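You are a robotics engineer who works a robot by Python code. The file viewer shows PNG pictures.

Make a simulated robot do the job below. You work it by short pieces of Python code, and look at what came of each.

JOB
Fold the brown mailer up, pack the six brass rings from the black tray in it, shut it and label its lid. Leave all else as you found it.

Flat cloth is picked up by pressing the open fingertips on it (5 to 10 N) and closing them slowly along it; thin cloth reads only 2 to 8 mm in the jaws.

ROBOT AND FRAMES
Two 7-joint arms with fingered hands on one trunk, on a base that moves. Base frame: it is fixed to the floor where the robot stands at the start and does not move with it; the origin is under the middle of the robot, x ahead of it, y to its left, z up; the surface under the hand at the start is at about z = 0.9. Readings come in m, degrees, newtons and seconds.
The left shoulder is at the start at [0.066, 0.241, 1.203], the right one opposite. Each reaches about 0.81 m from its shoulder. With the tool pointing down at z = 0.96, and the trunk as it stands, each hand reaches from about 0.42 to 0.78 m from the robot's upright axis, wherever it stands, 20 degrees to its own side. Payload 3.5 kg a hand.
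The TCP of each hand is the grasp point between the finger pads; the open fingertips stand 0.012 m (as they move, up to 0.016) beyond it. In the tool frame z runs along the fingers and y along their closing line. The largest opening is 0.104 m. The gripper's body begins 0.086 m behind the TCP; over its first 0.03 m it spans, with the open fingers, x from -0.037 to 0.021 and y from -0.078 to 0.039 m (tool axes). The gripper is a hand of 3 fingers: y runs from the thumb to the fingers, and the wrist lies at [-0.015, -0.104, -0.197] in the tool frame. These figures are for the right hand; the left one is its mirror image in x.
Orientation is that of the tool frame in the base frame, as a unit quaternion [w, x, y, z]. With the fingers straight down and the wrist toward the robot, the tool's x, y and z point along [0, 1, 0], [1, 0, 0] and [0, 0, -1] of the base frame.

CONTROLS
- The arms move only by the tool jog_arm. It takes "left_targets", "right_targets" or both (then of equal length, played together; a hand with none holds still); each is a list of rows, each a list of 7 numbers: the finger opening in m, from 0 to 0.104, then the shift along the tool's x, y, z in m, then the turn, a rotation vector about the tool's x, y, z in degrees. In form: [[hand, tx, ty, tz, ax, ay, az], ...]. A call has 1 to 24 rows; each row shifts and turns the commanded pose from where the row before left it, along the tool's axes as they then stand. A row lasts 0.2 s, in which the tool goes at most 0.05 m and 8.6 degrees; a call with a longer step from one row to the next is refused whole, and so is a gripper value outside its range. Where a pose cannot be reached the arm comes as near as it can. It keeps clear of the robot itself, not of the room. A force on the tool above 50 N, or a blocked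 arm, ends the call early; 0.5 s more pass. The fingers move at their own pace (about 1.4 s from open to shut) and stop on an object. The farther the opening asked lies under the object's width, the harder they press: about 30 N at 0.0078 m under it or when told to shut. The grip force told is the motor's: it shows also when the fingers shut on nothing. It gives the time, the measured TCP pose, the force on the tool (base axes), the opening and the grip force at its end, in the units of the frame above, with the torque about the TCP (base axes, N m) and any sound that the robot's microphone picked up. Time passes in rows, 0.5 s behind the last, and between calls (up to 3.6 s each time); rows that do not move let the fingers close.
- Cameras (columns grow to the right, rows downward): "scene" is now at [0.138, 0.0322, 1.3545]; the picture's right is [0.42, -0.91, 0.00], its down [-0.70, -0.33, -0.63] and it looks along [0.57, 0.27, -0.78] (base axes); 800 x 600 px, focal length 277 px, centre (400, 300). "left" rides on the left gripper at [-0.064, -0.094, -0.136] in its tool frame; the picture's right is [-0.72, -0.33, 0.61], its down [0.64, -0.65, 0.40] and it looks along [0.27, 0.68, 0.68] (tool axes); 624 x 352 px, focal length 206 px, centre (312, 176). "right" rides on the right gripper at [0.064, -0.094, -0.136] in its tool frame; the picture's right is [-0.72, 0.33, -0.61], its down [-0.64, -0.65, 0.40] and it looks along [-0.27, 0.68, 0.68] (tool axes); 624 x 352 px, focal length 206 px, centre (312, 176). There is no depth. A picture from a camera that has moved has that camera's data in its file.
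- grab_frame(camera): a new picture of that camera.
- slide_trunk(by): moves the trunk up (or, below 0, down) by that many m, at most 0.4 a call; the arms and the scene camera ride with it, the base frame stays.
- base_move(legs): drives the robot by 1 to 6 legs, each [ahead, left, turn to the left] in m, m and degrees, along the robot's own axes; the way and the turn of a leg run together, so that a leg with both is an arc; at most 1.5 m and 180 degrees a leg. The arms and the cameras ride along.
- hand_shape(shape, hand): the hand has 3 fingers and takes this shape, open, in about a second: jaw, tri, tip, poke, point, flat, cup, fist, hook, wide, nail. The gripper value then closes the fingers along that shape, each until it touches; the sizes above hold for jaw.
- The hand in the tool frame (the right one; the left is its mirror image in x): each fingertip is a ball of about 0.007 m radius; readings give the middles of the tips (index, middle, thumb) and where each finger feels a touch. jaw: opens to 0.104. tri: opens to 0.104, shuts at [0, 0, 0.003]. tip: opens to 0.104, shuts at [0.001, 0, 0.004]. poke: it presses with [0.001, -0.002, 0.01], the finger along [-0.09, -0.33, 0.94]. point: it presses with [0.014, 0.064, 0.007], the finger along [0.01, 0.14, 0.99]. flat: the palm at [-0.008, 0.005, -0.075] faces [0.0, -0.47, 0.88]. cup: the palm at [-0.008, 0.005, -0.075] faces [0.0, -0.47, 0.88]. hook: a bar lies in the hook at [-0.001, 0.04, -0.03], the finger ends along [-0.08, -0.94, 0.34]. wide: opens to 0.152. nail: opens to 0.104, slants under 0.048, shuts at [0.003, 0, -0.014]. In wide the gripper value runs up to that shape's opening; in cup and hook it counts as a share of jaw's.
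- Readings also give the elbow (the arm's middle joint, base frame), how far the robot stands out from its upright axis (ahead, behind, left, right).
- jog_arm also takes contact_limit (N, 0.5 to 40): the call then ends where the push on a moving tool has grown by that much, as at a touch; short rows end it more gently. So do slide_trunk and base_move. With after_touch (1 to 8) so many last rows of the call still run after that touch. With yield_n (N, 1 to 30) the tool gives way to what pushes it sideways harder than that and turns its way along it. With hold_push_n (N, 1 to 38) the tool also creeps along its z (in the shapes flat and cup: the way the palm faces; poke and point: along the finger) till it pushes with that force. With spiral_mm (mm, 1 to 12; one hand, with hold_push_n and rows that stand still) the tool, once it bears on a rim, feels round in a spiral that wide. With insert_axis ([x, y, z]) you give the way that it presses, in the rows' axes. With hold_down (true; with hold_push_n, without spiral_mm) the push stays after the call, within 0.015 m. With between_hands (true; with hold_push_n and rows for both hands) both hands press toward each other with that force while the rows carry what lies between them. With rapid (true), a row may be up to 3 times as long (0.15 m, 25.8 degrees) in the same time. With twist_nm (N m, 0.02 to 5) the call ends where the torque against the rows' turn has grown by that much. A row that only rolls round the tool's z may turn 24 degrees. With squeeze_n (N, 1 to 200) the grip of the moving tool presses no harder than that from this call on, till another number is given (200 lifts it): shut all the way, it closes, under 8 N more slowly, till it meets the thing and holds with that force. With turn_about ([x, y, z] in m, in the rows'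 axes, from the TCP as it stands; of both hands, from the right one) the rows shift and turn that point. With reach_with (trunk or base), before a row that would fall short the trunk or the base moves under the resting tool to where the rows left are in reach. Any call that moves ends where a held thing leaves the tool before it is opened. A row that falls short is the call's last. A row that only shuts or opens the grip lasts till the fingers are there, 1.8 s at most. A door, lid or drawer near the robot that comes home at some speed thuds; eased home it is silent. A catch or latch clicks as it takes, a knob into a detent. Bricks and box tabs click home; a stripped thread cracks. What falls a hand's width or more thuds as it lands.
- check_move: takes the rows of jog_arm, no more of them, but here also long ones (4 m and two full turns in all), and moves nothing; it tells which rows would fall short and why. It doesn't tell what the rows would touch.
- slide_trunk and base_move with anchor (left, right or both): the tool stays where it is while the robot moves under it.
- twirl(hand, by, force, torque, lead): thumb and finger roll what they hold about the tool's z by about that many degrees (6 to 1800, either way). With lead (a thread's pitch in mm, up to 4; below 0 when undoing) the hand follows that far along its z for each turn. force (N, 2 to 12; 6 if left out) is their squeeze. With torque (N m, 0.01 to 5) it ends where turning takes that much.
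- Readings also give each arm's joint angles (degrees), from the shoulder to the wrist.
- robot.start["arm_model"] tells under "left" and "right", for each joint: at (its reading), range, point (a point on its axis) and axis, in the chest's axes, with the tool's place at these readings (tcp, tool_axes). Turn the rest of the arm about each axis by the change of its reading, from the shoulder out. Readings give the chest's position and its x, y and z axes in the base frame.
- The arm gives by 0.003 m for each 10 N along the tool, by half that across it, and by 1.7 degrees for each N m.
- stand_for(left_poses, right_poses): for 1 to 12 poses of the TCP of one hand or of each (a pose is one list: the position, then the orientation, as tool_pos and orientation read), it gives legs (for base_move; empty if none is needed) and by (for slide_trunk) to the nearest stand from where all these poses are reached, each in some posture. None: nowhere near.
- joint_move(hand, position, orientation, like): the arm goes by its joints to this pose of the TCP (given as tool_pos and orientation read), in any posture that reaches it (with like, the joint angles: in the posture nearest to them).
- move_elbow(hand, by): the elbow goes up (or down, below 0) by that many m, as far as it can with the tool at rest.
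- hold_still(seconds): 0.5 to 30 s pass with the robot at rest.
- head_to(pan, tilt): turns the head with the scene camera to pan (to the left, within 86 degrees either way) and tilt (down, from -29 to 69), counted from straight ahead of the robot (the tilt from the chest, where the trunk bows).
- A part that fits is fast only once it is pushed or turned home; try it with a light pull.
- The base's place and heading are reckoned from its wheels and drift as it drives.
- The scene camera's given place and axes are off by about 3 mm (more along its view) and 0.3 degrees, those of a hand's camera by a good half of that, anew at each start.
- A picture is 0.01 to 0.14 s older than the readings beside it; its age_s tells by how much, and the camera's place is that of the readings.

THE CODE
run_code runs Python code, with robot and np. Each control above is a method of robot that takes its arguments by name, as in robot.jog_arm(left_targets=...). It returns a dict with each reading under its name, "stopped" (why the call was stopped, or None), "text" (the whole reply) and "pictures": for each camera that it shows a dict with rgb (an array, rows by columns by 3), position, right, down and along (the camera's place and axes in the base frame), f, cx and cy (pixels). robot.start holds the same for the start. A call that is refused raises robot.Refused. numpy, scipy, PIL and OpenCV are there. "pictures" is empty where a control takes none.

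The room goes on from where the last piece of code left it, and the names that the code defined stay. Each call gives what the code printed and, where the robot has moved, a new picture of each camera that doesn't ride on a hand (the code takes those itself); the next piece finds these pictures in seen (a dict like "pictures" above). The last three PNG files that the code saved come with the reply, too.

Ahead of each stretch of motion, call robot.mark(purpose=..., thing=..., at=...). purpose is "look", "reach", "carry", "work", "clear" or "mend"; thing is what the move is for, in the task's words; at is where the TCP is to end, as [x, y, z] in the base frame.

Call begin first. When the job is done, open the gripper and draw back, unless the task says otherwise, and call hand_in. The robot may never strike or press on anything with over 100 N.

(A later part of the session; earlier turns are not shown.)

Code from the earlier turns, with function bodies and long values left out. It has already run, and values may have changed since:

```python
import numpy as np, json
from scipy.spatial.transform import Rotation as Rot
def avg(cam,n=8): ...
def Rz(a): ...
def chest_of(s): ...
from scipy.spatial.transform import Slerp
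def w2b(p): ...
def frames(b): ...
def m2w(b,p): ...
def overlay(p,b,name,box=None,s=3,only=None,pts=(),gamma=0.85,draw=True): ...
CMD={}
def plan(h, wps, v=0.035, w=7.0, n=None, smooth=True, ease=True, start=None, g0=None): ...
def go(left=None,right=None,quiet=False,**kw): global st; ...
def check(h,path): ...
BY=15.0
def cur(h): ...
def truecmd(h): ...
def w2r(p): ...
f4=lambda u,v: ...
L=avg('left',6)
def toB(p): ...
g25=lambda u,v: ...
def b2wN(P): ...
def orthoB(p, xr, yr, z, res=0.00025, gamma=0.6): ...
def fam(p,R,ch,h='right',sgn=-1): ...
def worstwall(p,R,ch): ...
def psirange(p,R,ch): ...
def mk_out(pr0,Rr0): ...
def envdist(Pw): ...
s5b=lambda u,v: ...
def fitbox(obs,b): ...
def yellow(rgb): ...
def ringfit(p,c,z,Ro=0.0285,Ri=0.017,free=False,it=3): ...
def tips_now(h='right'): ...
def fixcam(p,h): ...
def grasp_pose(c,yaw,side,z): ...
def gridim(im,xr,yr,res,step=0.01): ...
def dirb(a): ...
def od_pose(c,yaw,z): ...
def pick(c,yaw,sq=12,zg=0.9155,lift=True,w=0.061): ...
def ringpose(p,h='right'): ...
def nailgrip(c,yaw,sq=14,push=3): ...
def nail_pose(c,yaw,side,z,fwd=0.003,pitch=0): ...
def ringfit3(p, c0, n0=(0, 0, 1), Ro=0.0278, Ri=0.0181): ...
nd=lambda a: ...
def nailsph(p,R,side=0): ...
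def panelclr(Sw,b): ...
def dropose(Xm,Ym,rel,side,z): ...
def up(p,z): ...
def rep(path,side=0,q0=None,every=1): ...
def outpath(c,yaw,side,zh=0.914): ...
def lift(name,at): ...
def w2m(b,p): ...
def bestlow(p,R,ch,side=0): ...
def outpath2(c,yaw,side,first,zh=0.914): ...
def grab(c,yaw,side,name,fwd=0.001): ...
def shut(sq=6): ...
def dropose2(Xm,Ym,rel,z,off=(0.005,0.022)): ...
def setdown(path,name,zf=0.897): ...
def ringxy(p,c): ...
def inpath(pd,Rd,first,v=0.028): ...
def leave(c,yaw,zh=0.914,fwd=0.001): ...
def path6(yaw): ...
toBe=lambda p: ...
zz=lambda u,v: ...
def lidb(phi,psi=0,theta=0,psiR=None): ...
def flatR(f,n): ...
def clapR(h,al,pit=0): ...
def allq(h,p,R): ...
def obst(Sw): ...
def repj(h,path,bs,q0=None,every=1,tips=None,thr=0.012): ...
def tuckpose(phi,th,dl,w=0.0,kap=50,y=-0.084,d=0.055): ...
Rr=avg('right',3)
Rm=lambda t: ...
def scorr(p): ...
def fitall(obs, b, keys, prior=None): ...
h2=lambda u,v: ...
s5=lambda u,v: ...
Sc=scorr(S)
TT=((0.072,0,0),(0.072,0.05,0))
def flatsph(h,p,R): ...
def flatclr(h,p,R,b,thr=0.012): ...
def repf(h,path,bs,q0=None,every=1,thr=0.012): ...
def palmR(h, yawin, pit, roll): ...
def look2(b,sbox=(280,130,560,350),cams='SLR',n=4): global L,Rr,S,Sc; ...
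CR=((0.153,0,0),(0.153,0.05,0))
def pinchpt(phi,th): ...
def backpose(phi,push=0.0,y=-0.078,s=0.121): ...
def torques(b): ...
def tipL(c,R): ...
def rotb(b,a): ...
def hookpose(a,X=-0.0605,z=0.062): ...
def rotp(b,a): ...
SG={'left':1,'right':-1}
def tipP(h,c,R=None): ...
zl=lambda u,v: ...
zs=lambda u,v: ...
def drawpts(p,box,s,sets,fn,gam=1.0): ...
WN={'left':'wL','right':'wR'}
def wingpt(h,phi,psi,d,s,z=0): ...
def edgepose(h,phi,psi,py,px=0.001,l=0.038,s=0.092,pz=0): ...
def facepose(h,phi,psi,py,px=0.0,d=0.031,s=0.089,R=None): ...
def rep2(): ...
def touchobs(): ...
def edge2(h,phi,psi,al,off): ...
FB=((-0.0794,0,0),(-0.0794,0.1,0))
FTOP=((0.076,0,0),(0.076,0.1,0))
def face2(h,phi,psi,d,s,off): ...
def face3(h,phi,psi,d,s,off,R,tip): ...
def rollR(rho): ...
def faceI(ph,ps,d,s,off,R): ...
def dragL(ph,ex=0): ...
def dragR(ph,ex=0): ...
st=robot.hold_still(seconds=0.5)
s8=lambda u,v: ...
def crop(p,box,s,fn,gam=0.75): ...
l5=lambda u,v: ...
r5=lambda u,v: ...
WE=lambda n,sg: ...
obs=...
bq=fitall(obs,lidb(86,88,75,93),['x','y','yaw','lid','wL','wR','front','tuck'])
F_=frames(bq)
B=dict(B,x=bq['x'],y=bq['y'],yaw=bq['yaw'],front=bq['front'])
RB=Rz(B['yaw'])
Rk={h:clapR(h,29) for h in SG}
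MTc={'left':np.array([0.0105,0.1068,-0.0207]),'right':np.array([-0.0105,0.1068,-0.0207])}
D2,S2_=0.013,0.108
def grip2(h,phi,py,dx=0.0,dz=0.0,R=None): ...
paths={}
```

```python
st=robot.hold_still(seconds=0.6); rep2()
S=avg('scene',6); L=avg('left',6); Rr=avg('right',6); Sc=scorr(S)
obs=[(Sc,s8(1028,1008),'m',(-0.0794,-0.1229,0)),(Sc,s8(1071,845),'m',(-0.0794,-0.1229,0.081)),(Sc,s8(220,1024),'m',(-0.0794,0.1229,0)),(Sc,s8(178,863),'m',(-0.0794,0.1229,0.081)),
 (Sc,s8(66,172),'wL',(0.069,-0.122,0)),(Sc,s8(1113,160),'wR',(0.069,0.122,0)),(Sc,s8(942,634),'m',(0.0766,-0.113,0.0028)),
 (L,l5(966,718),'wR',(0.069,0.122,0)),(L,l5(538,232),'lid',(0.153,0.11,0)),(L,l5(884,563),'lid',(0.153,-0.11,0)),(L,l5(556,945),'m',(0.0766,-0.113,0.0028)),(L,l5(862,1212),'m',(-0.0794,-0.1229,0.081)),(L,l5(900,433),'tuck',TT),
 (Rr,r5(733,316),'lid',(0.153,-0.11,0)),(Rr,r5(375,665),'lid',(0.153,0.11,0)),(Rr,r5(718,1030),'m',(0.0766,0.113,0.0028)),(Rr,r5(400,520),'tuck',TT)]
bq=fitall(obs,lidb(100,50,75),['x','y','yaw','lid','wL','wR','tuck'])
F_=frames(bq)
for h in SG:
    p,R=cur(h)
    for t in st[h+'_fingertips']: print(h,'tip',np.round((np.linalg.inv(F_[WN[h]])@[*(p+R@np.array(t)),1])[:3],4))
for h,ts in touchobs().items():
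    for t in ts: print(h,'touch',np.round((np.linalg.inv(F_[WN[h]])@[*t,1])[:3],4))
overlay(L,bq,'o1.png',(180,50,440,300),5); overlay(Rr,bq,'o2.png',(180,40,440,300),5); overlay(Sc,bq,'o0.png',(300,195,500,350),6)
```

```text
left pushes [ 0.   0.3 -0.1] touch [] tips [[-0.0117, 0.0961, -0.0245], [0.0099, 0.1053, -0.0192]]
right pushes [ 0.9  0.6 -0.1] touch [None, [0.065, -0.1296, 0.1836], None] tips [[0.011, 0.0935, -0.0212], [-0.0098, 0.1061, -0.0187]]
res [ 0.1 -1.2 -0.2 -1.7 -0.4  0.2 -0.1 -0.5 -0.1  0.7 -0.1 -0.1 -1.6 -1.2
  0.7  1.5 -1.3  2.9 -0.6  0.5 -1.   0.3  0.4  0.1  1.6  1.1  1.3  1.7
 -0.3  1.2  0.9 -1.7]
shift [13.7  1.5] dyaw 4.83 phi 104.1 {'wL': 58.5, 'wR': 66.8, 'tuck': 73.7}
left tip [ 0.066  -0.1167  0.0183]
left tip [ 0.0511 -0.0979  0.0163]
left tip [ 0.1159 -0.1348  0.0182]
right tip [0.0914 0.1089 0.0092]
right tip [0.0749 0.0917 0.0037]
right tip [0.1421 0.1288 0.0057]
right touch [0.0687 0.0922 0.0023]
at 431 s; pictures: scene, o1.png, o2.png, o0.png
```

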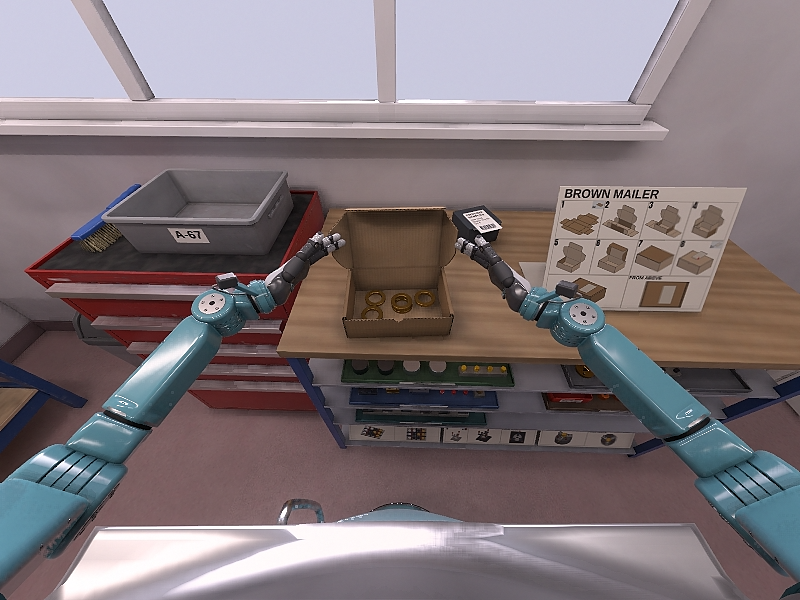

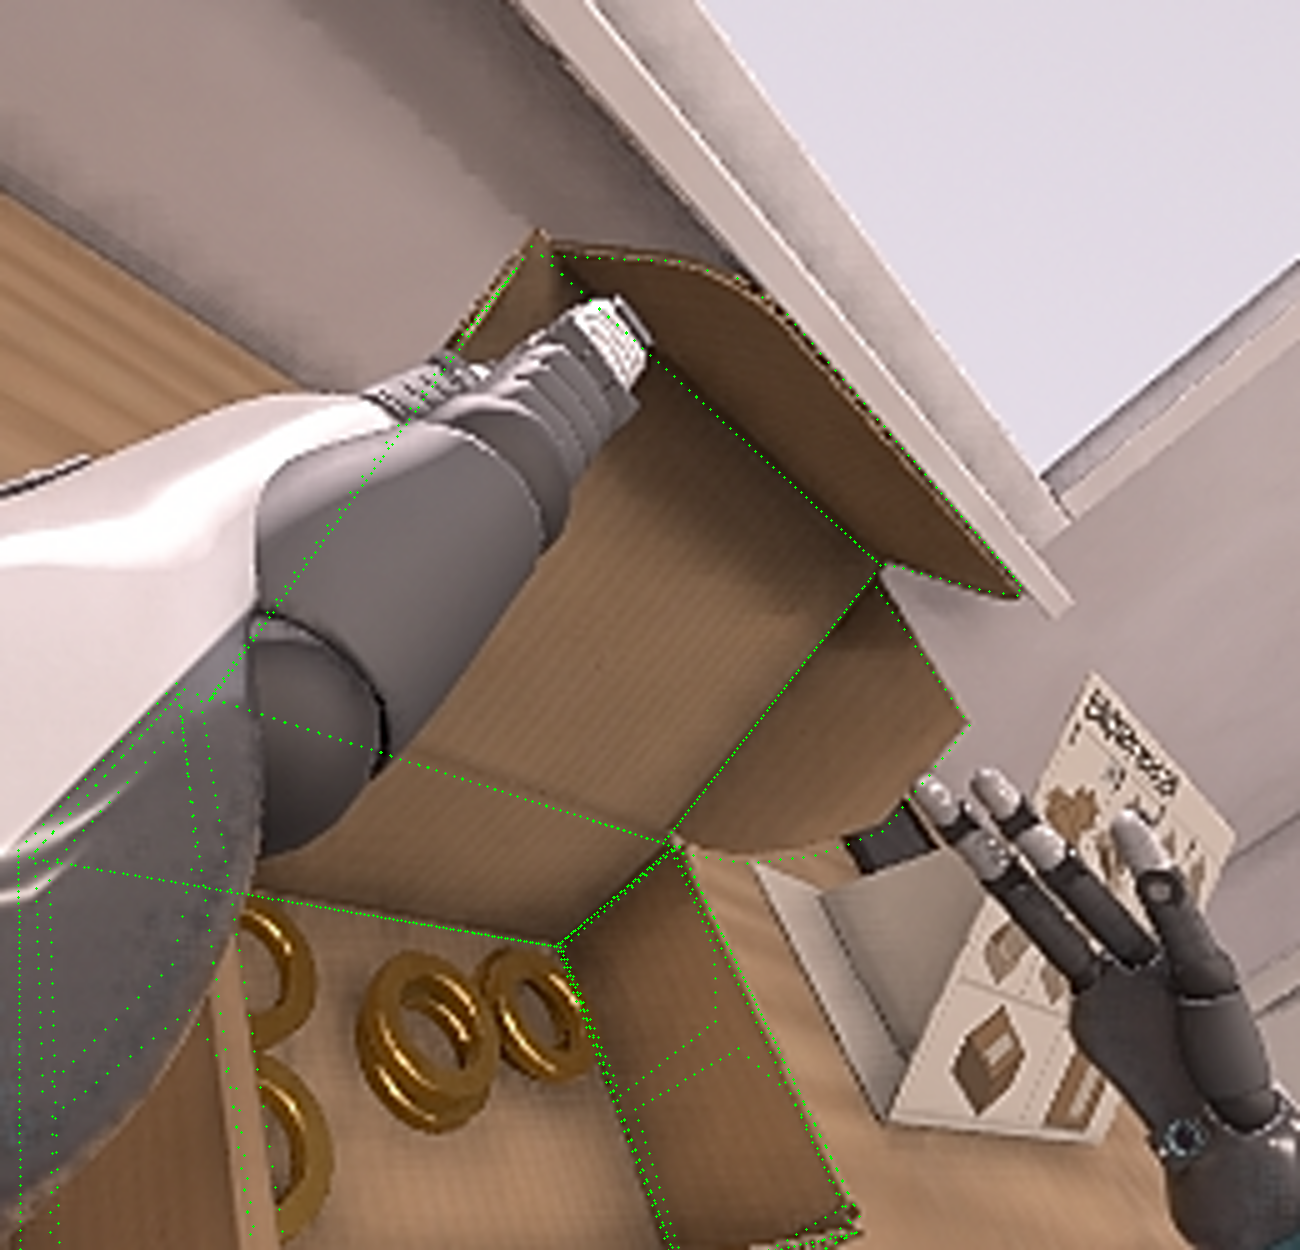

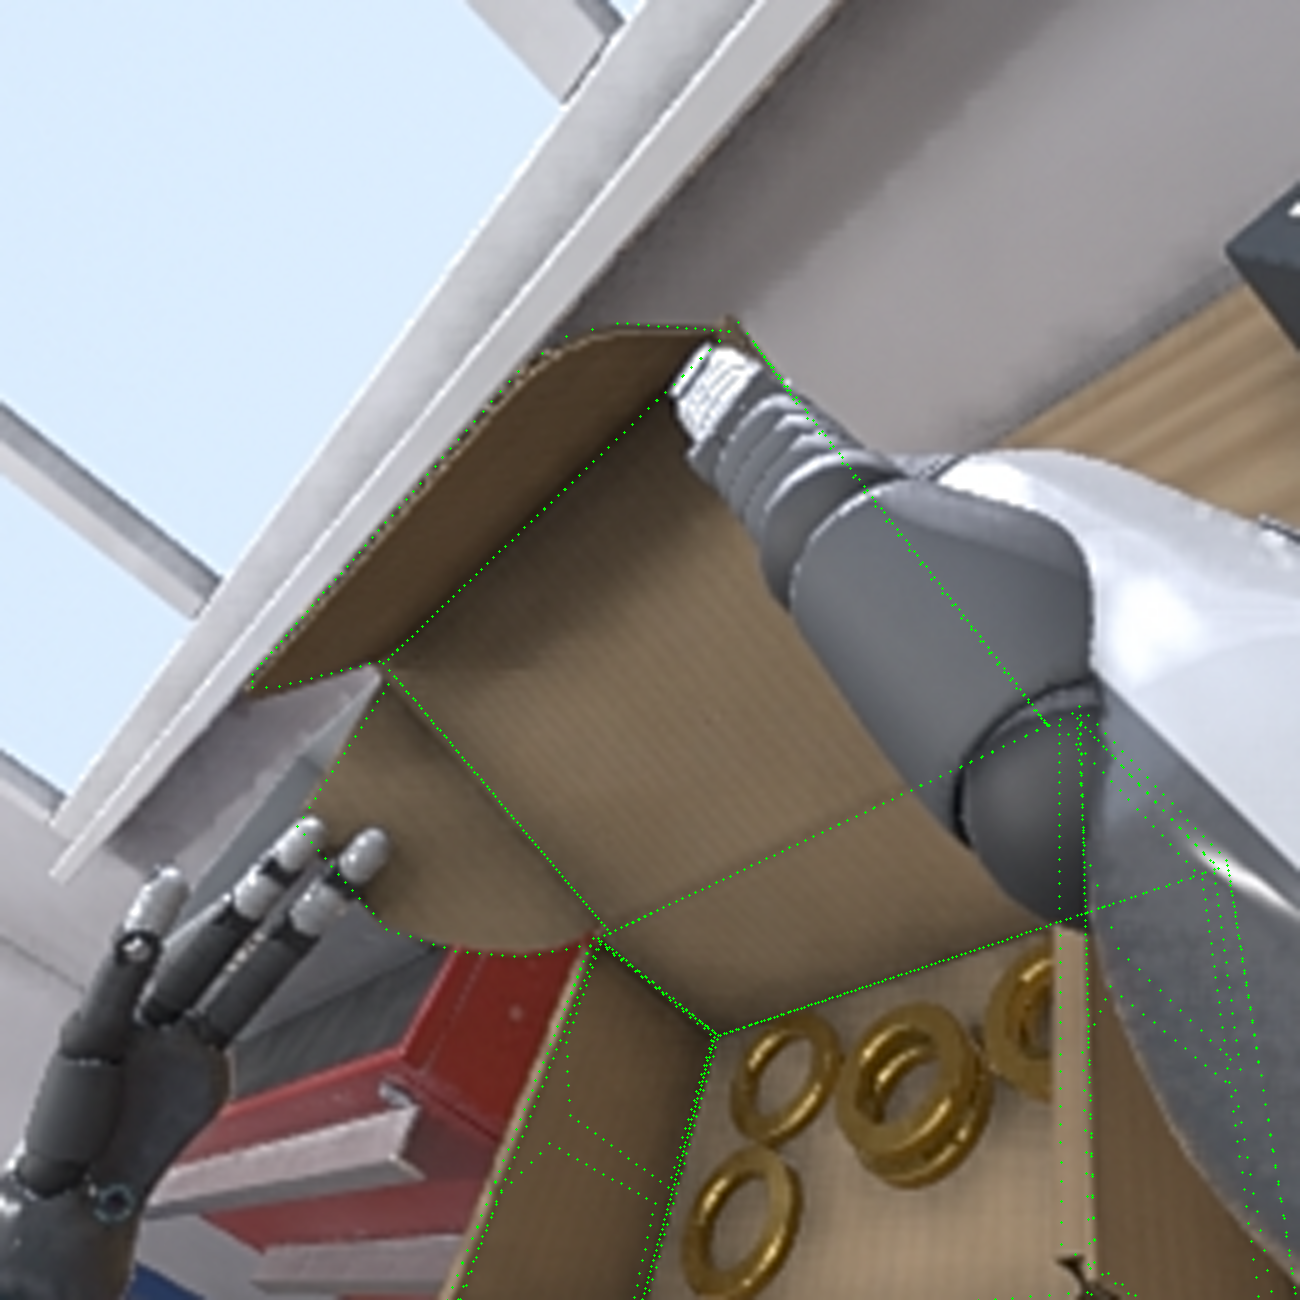

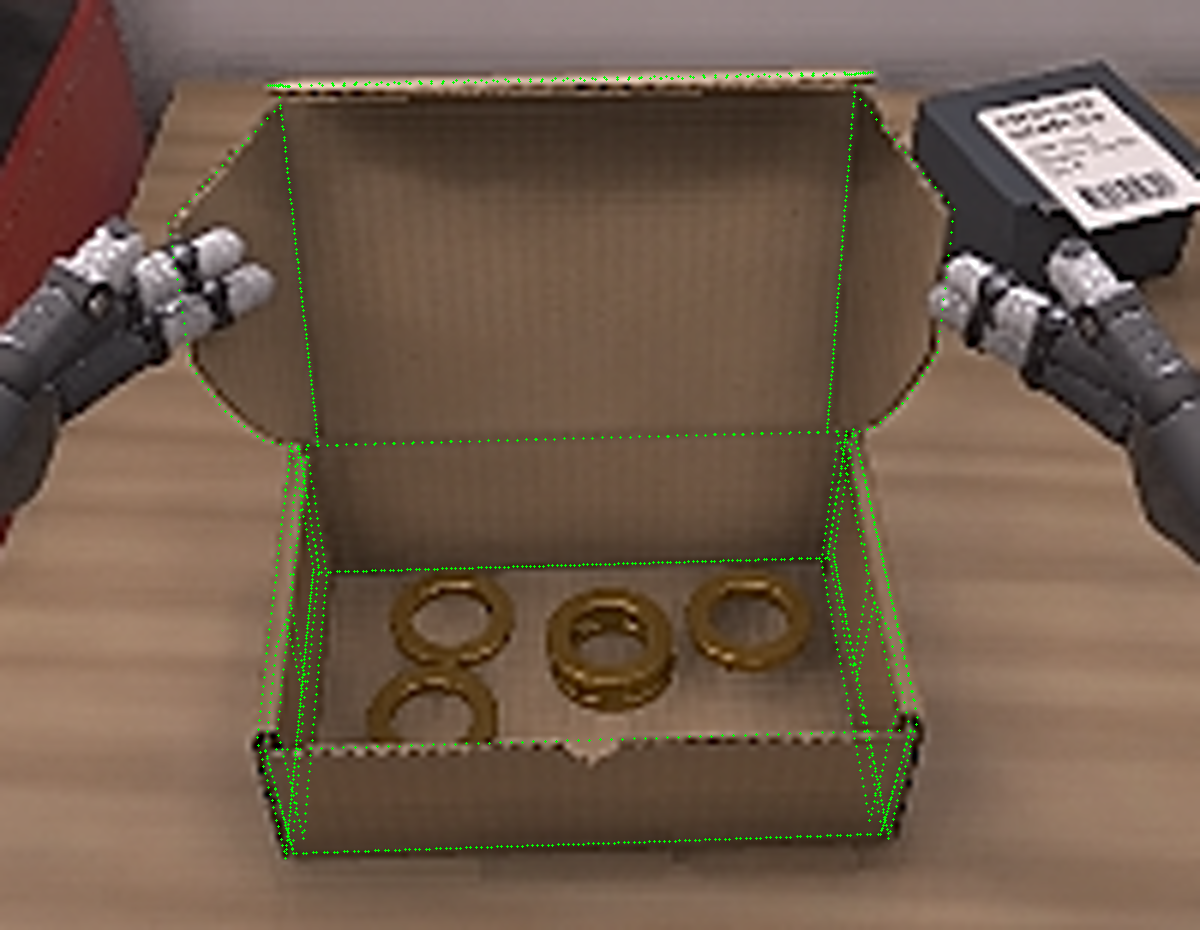

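```python
B=dict(B,x=bq['x'],y=bq['y'],yaw=bq['yaw']); RB=Rz(B['yaw']); ch=chest_of(st)
print(B['yaw']-BY,w2r(m2w(B,[0,0,0])),np.round(w2b(m2w(B,[0,0,0])),3))
for h in SG: CMD[h]=cur(h)   # free air or nearly: commanded = measured
Rk={h:clapR(h,29) for h in SG}
def tpose(h,c,R): return (m2w(B,c)-R@MTc[h],R,0.104)
paths={}
for h in SG:
    p,R=CMD[h]; m0=w2m(B,p+R@MTc[h]); sl=Slerp([0,1],Rot.from_matrix([R,Rk[h]])); g=SG[h]; print(h,np.round(m0,3))
    e=w2m(B,wingpt(h,97,58,0.021,0.122,-0.0086-0.017)); print(np.round(e,3))
    wp=[tpose(h,[0.016,g*0.134,0.186],sl(0.2).as_matrix()),tpose(h,[0.008,g*0.152,0.188],sl(0.4).as_matrix()),tpose(h,[0.02,g*0.176,0.192],sl(0.7).as_matrix()),tpose(h,[0.055,g*0.168,0.197],Rk[h]),tpose(h,e,Rk[h])]
    paths[h]=plan(h,wp,n=10)
    for b in (lidb(94,56,75),lidb(101,54,75)):
        print([flatclr(h,x[0],x[1],b,0.01) for x in paths[h]])
    repf(h,paths[h],lidb(97,58,75),every=3); check(h,paths[h])
```

```text
3.618991611472815 [5.76149073e-01 3.82339254e-04 9.00000000e-01] [ 0.122 -0.293  0.9  ]
left [0.055 0.124 0.186]
[0.09  0.143 0.2  ]
[['fing-wL:6'], [], [], [], [], [], [], [], [], []]
[[], [], [], [], [], [], ['fing-wL:3'], ['fing-wL:4'], ['fing-wL:3'], ['fing-wL:2']]
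0 [0.037 0.12  0.185] [22, 34, -24, 93, 119, -35, 11] 45 ['fing-wL:8'] chest 0.141
3 [0.005 0.154 0.189] [13, 41, -20, 102, 123, -32, 10] 40 [] bench 0.176
6 [0.048 0.162 0.197] [21, 38, -22, 94, 121, -33, 13] 43 ['fing-wL:12'] chest 0.151
9 [0.084 0.137 0.2  ] [30, 35, -29, 86, 123, -31, 11] 41 ['fing-wL:9'] chest 0.124
check left every row is in reach
left fingertips at the last pose, as now bent (base frame): [[0.468, 0.297, 1.122], [0.479, 0.294, 1.1], [0.424, 0.303, 1.15]]
right [ 0.035 -0.138  0.184]
[ 0.09  -0.143  0.2  ]
[[], [], [], [], [], [], [], [], [], []]
[[], [], [], [], [], [], ['fing-wR:3'], ['fing-wR:5'], ['fing-wR:4'], ['fing-wR:2']]
0 [ 0.018 -0.128  0.185] [20, 39, -28, 100, 119, -24, 14] 44 [] bench 0.158
3 [ 0.006 -0.163  0.19 ] [16, 41, -21, 99, 124, -33, 10] 39 [] bench 0.163
6 [ 0.052 -0.161  0.197] [27, 35, -22, 86, 123, -41, 10] 41 [] bench 0.16
9 [ 0.084 -0.137  0.2  ] [34, 32, -28, 79, 124, -40, 8] 39 ['fing-wR:9'] bench 0.162
check right every row is in reach
right fingertips at the last pose, as now bent (base frame): [[0.57, 0.027, 1.122], [0.582, 0.034, 1.101], [0.547, -0.012, 1.152]]
at 431 s; pictures: scene
```

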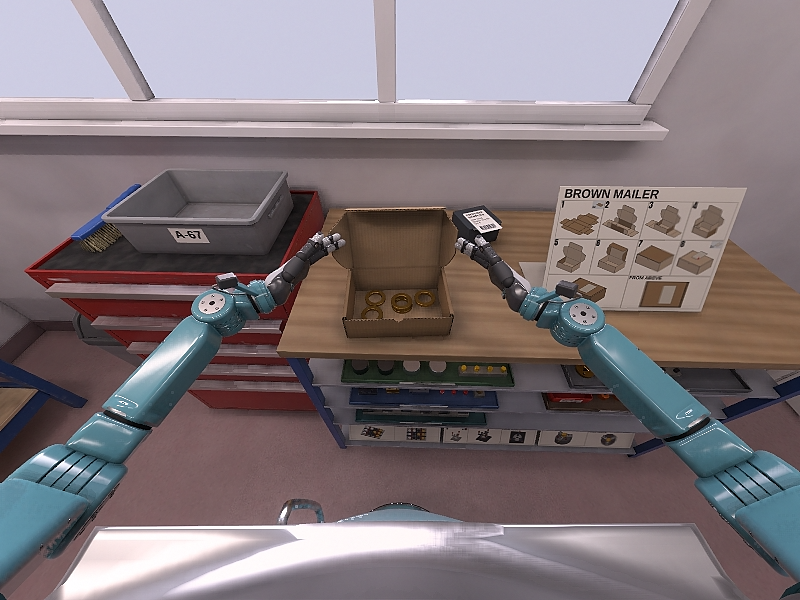

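```python
robot.mark(purpose='mend',thing='lid wings of the brown mailer',at=[float(x) for x in paths['right'][-1][0]])
r=go(left=paths['left'][:5],right=paths['right'][:5]); rep2()
st=robot.hold_still(seconds=0.5)
bq=lidb(98,58,75)
look2(bq,n=6)
overlay(L,bq,'o1.png',(180,50,440,300),5); overlay(Rr,bq,'o2.png',(180,40,440,300),5); overlay(Sc,bq,'o0.png',(300,195,500,350),6)
```

```text
t 432.7 stopped None
  left [0.3056, 0.2466, 1.102] [0.578, 0.408, 0.577, -0.408] F [-0.4, 0.1, 0.1] w 0.096 gf 0.1 q [13.2, 40.8, -16.9, 100.3, 123.0, -34.0, 10.7] elb [-0.1356, 0.3798, 1.0802]
  right [0.4257, -0.0463, 1.1045] [0.586, -0.396, -0.586, -0.395] F [0.8, 0.3, 0.6] w 0.0 gf 0.1 q [19.4, 41.6, -21.8, 95.0, 127.7, -36.1, 8.0] elb [0.174, -0.4289, 1.0886]
   left joints allow a turn about the tool's z of : [100.0, -160.0]
   right joints allow a turn about the tool's z of : [150.0, -90.0]
   stops so far : 1, the hardest at 50 N
   err mm left [-1.9  1.9 -0.3] 0.1
   err mm right [-3.5 -0.8  1.2] 0.5
left pushes [ 0.3 -0.2 -0.1] touch [] tips [[-0.0117, 0.0961, -0.0245], [0.0099, 0.1053, -0.0192]]
right pushes [-0.9  0.  -0.6] touch [] tips [[0.011, 0.0935, -0.0212], [-0.0112, 0.1067, -0.0193]]
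at 433 s; pictures: scene, o1.png, o2.png, o0.png
```

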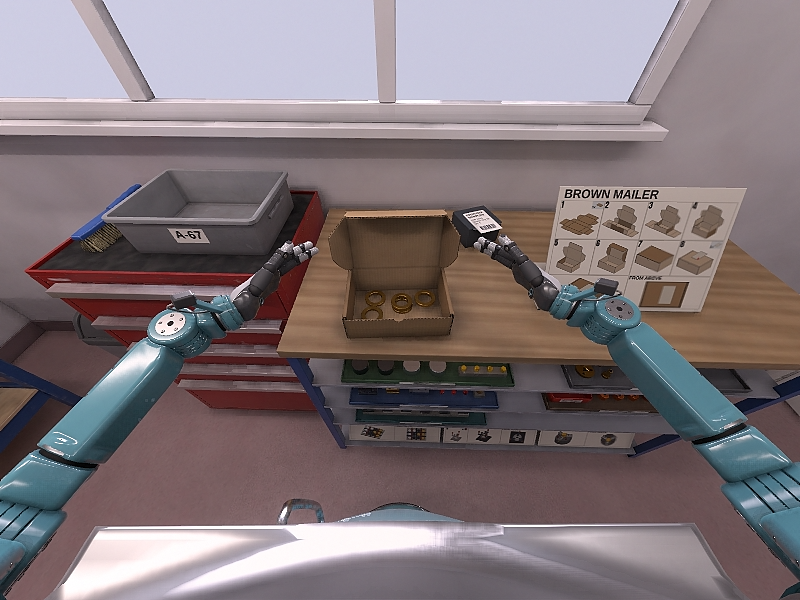

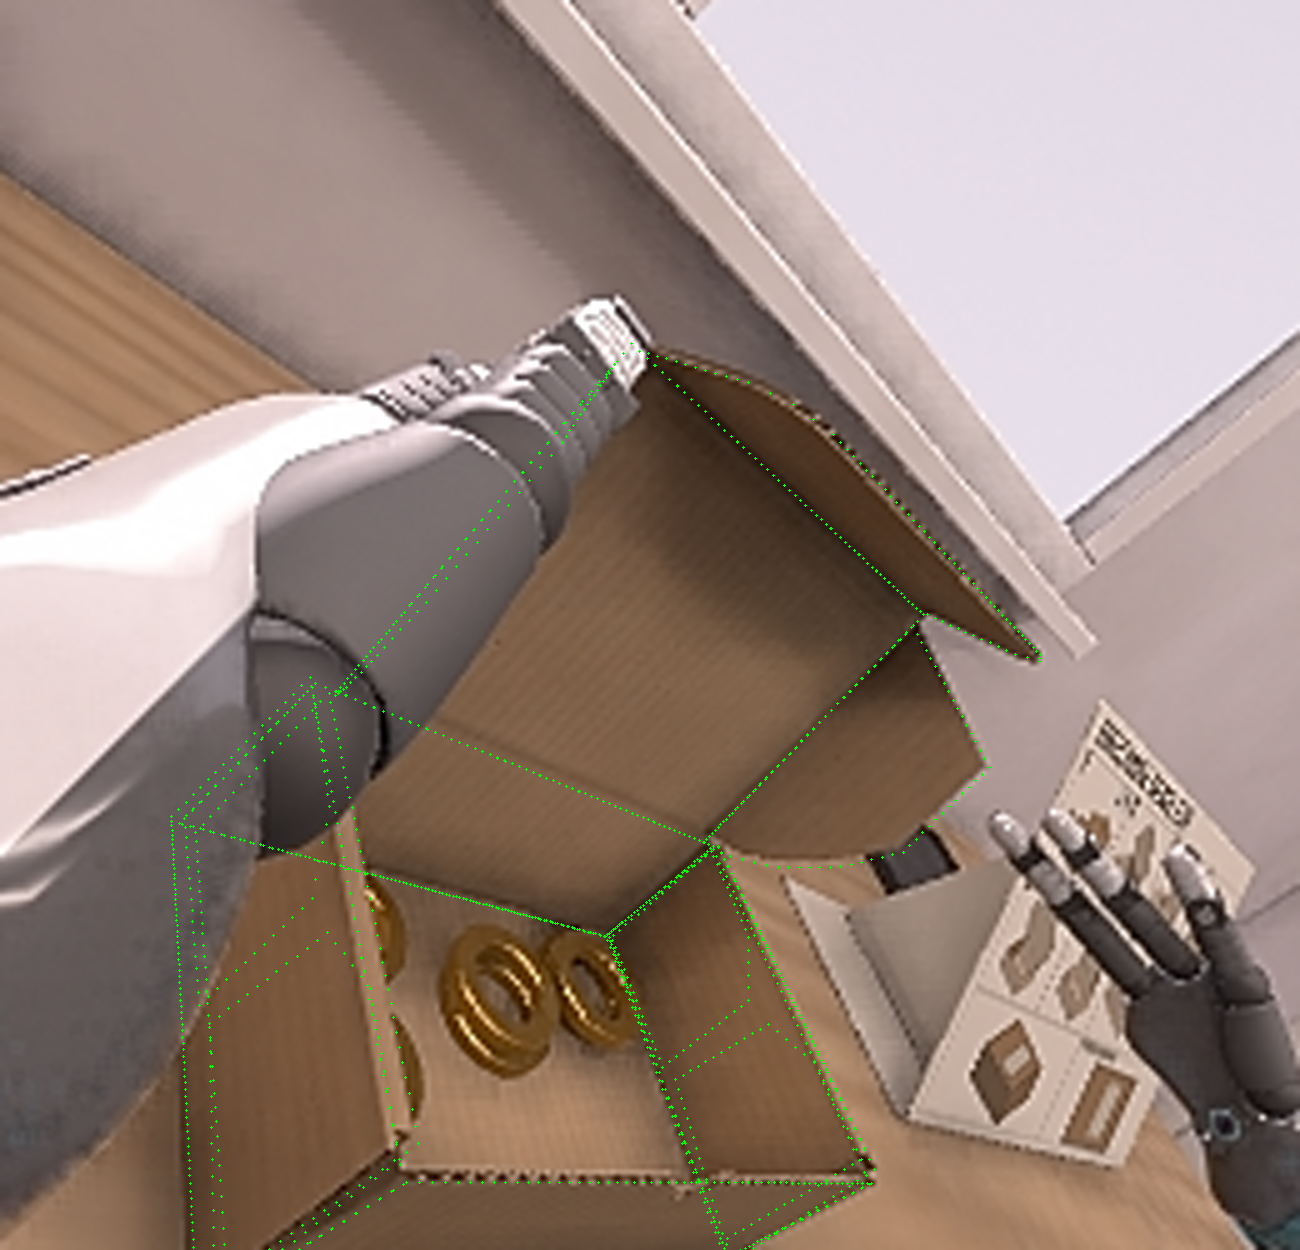

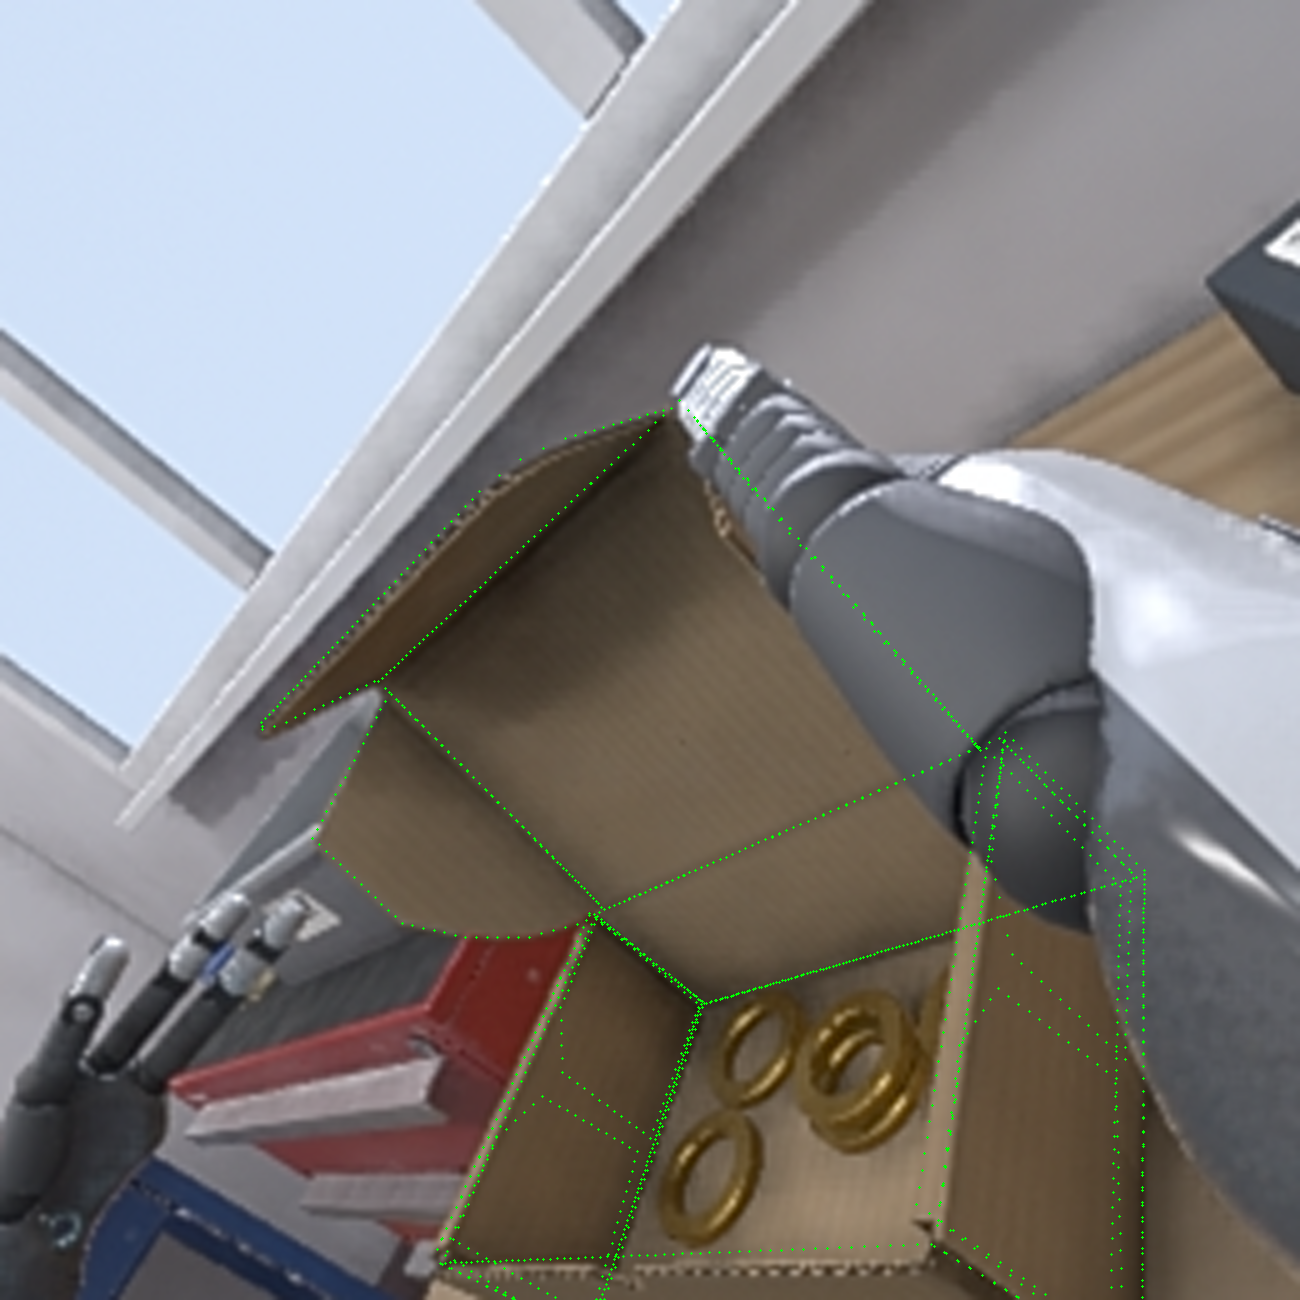

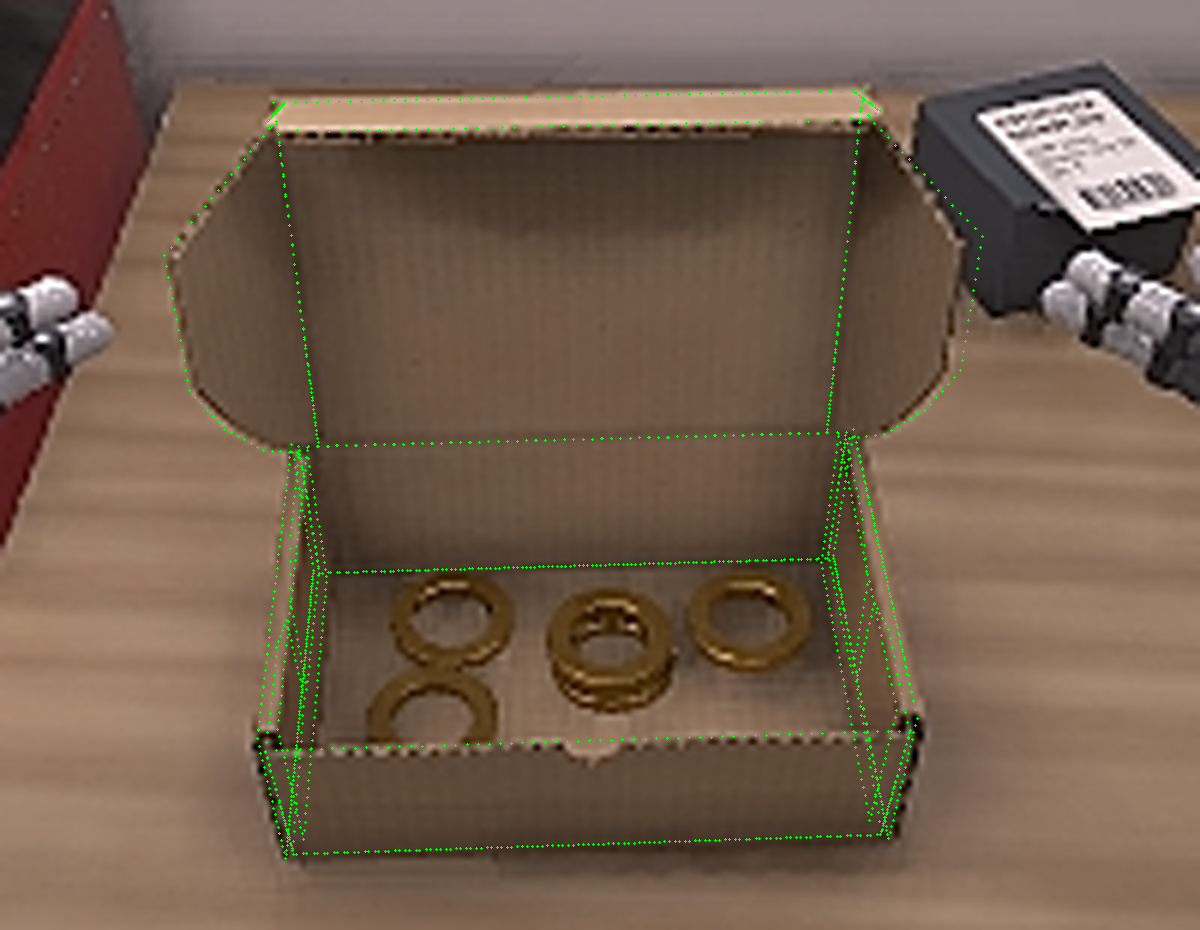

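```python
print(truecmd('left'),truecmd('right'))
PS0={'left':59,'right':66}; D0={'left':0.0225,'right':0.0185}; S0_=0.122
bq=lidb(98,59,75,66)
paths={}
for h in SG:
    g=SG[h]; e=w2m(B,wingpt(h,98,PS0[h],D0[h],S0_,-0.0086-0.014))
    p,R=CMD[h]; m0=w2m(B,p+R@MTc[h]); print(np.round(m0,3),np.round(e,3))
    paths[h]=plan(h,[tpose(h,[0.056,g*0.169,0.197],Rk[h]),tpose(h,e,Rk[h])],n=5)
    repf(h,paths[h],bq,thr=0.02)
robot.mark(purpose='reach',thing='lid wings of the brown mailer',at=[float(x) for x in paths['right'][-1][0]])
r=go(left=paths['left'],right=paths['right']); rep2()
F_=frames(bq)
for h in SG:
    p,R=cur(h); print(h,[np.round((np.linalg.inv(F_[WN[h]])@[*(p+R@np.array(t)),1])[:3],4).tolist() for t in st[h+'_fingertips']+[MTc[h]]])
look2(bq,n=6)
overlay(L,bq,'o1.png',(180,50,440,300),5); overlay(Rr,bq,'o2.png',(180,40,440,300),5); overlay(Sc,bq,'o0.png',(300,195,500,350),6)
```

```text
[ 0.00200193 -0.00046267  0.00029795] [-0.00013024  0.00024095  0.0013212 ]
[0.021 0.177 0.192] [0.089 0.141 0.2  ]
0 [0.026 0.17  0.193] [16, 39, -18, 98, 121, -35, 12] 42 ['fing-wL:18'] chest 0.166
1 [0.045 0.165 0.196] [20, 38, -21, 95, 121, -33, 12] 42 ['fing-wL:12'] chest 0.154
2 [0.062 0.156 0.198] [24, 37, -24, 91, 122, -32, 12] 42 ['fing-wL:13'] chest 0.141
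3 [0.077 0.142 0.2  ] [29, 36, -28, 88, 122, -31, 12] 41 ['fing-wL:9'] chest 0.129
4 [0.083 0.135 0.2  ] [30, 35, -29, 87, 122, -30, 11] 41 ['fing-lid:20', 'fing-wL:6'] chest 0.125
[ 0.023 -0.174  0.194] [ 0.089 -0.138  0.2  ]
0 [ 0.029 -0.168  0.195] [22, 40, -23, 92, 128, -37, 7] 36 [] bench 0.16
1 [ 0.048 -0.164  0.197] [26, 38, -24, 87, 126, -40, 8] 37 [] bench 0.16
2 [ 0.063 -0.155  0.198] [29, 35, -24, 83, 123, -41, 9] 40 ['fing-wR:19'] bench 0.161
3 [ 0.078 -0.141  0.2  ] [33, 33, -27, 80, 124, -40, 9] 40 ['fing-wR:12'] bench 0.162
4 [ 0.083 -0.132  0.2  ] [34, 32, -29, 79, 124, -39, 8] 40 ['fing-lid:17', 'fing-wR:6'] bench 0.163
t 434.6 stopped None
  left [0.3848, 0.2334, 1.1102] [0.582, 0.403, 0.58, -0.403] F [0.2, -1.3, 0.0] w 0.096 gf 0.2 q [28.3, 32.7, -25.1, 87.4, 117.0, -33.1, 14.2] elb [-0.0627, 0.3624, 1.0781]
  right [0.4766, 0.0116, 1.1106] [0.589, -0.394, -0.587, -0.391] F [0.2, -0.7, 0.4] w 0.0 gf 0.1 q [33.8, 31.9, -28.1, 79.7, 123.0, -38.8, 9.1] elb [0.2213, -0.3649, 1.0904]
   left joints allow a turn about the tool's z of : [70.0, -130.0]
   right joints allow a turn about the tool's z of : [110.0, -60.0]
   stops so far : 1, the hardest at 50 N
   err mm left [-1.2 -2.3 -0.7] 0.5
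   err mm right [ 0.9 -0.3 -0.3] 0.4
left pushes [0.3 1.3 0. ] touch [] tips [[-0.0117, 0.0961, -0.0245], [0.0099, 0.1053, -0.0192]]
right pushes [ 0.1  0.7 -0.4] touch [] tips [[0.0109, 0.0935, -0.0203], [-0.0112, 0.1067, -0.0193]]
left [[0.0365, -0.1417, -0.0161], [0.0233, -0.1216, -0.0175], [0.0846, -0.1641, -0.0146], [0.0227, -0.1212, -0.0196]]
right [[0.0328, 0.1407, -0.017], [0.0177, 0.1206, -0.0225], [0.0812, 0.1656, -0.0256], [0.0182, 0.1213, -0.0238]]
at 435 s; pictures: scene, o1.png, o2.png, o0.png
```

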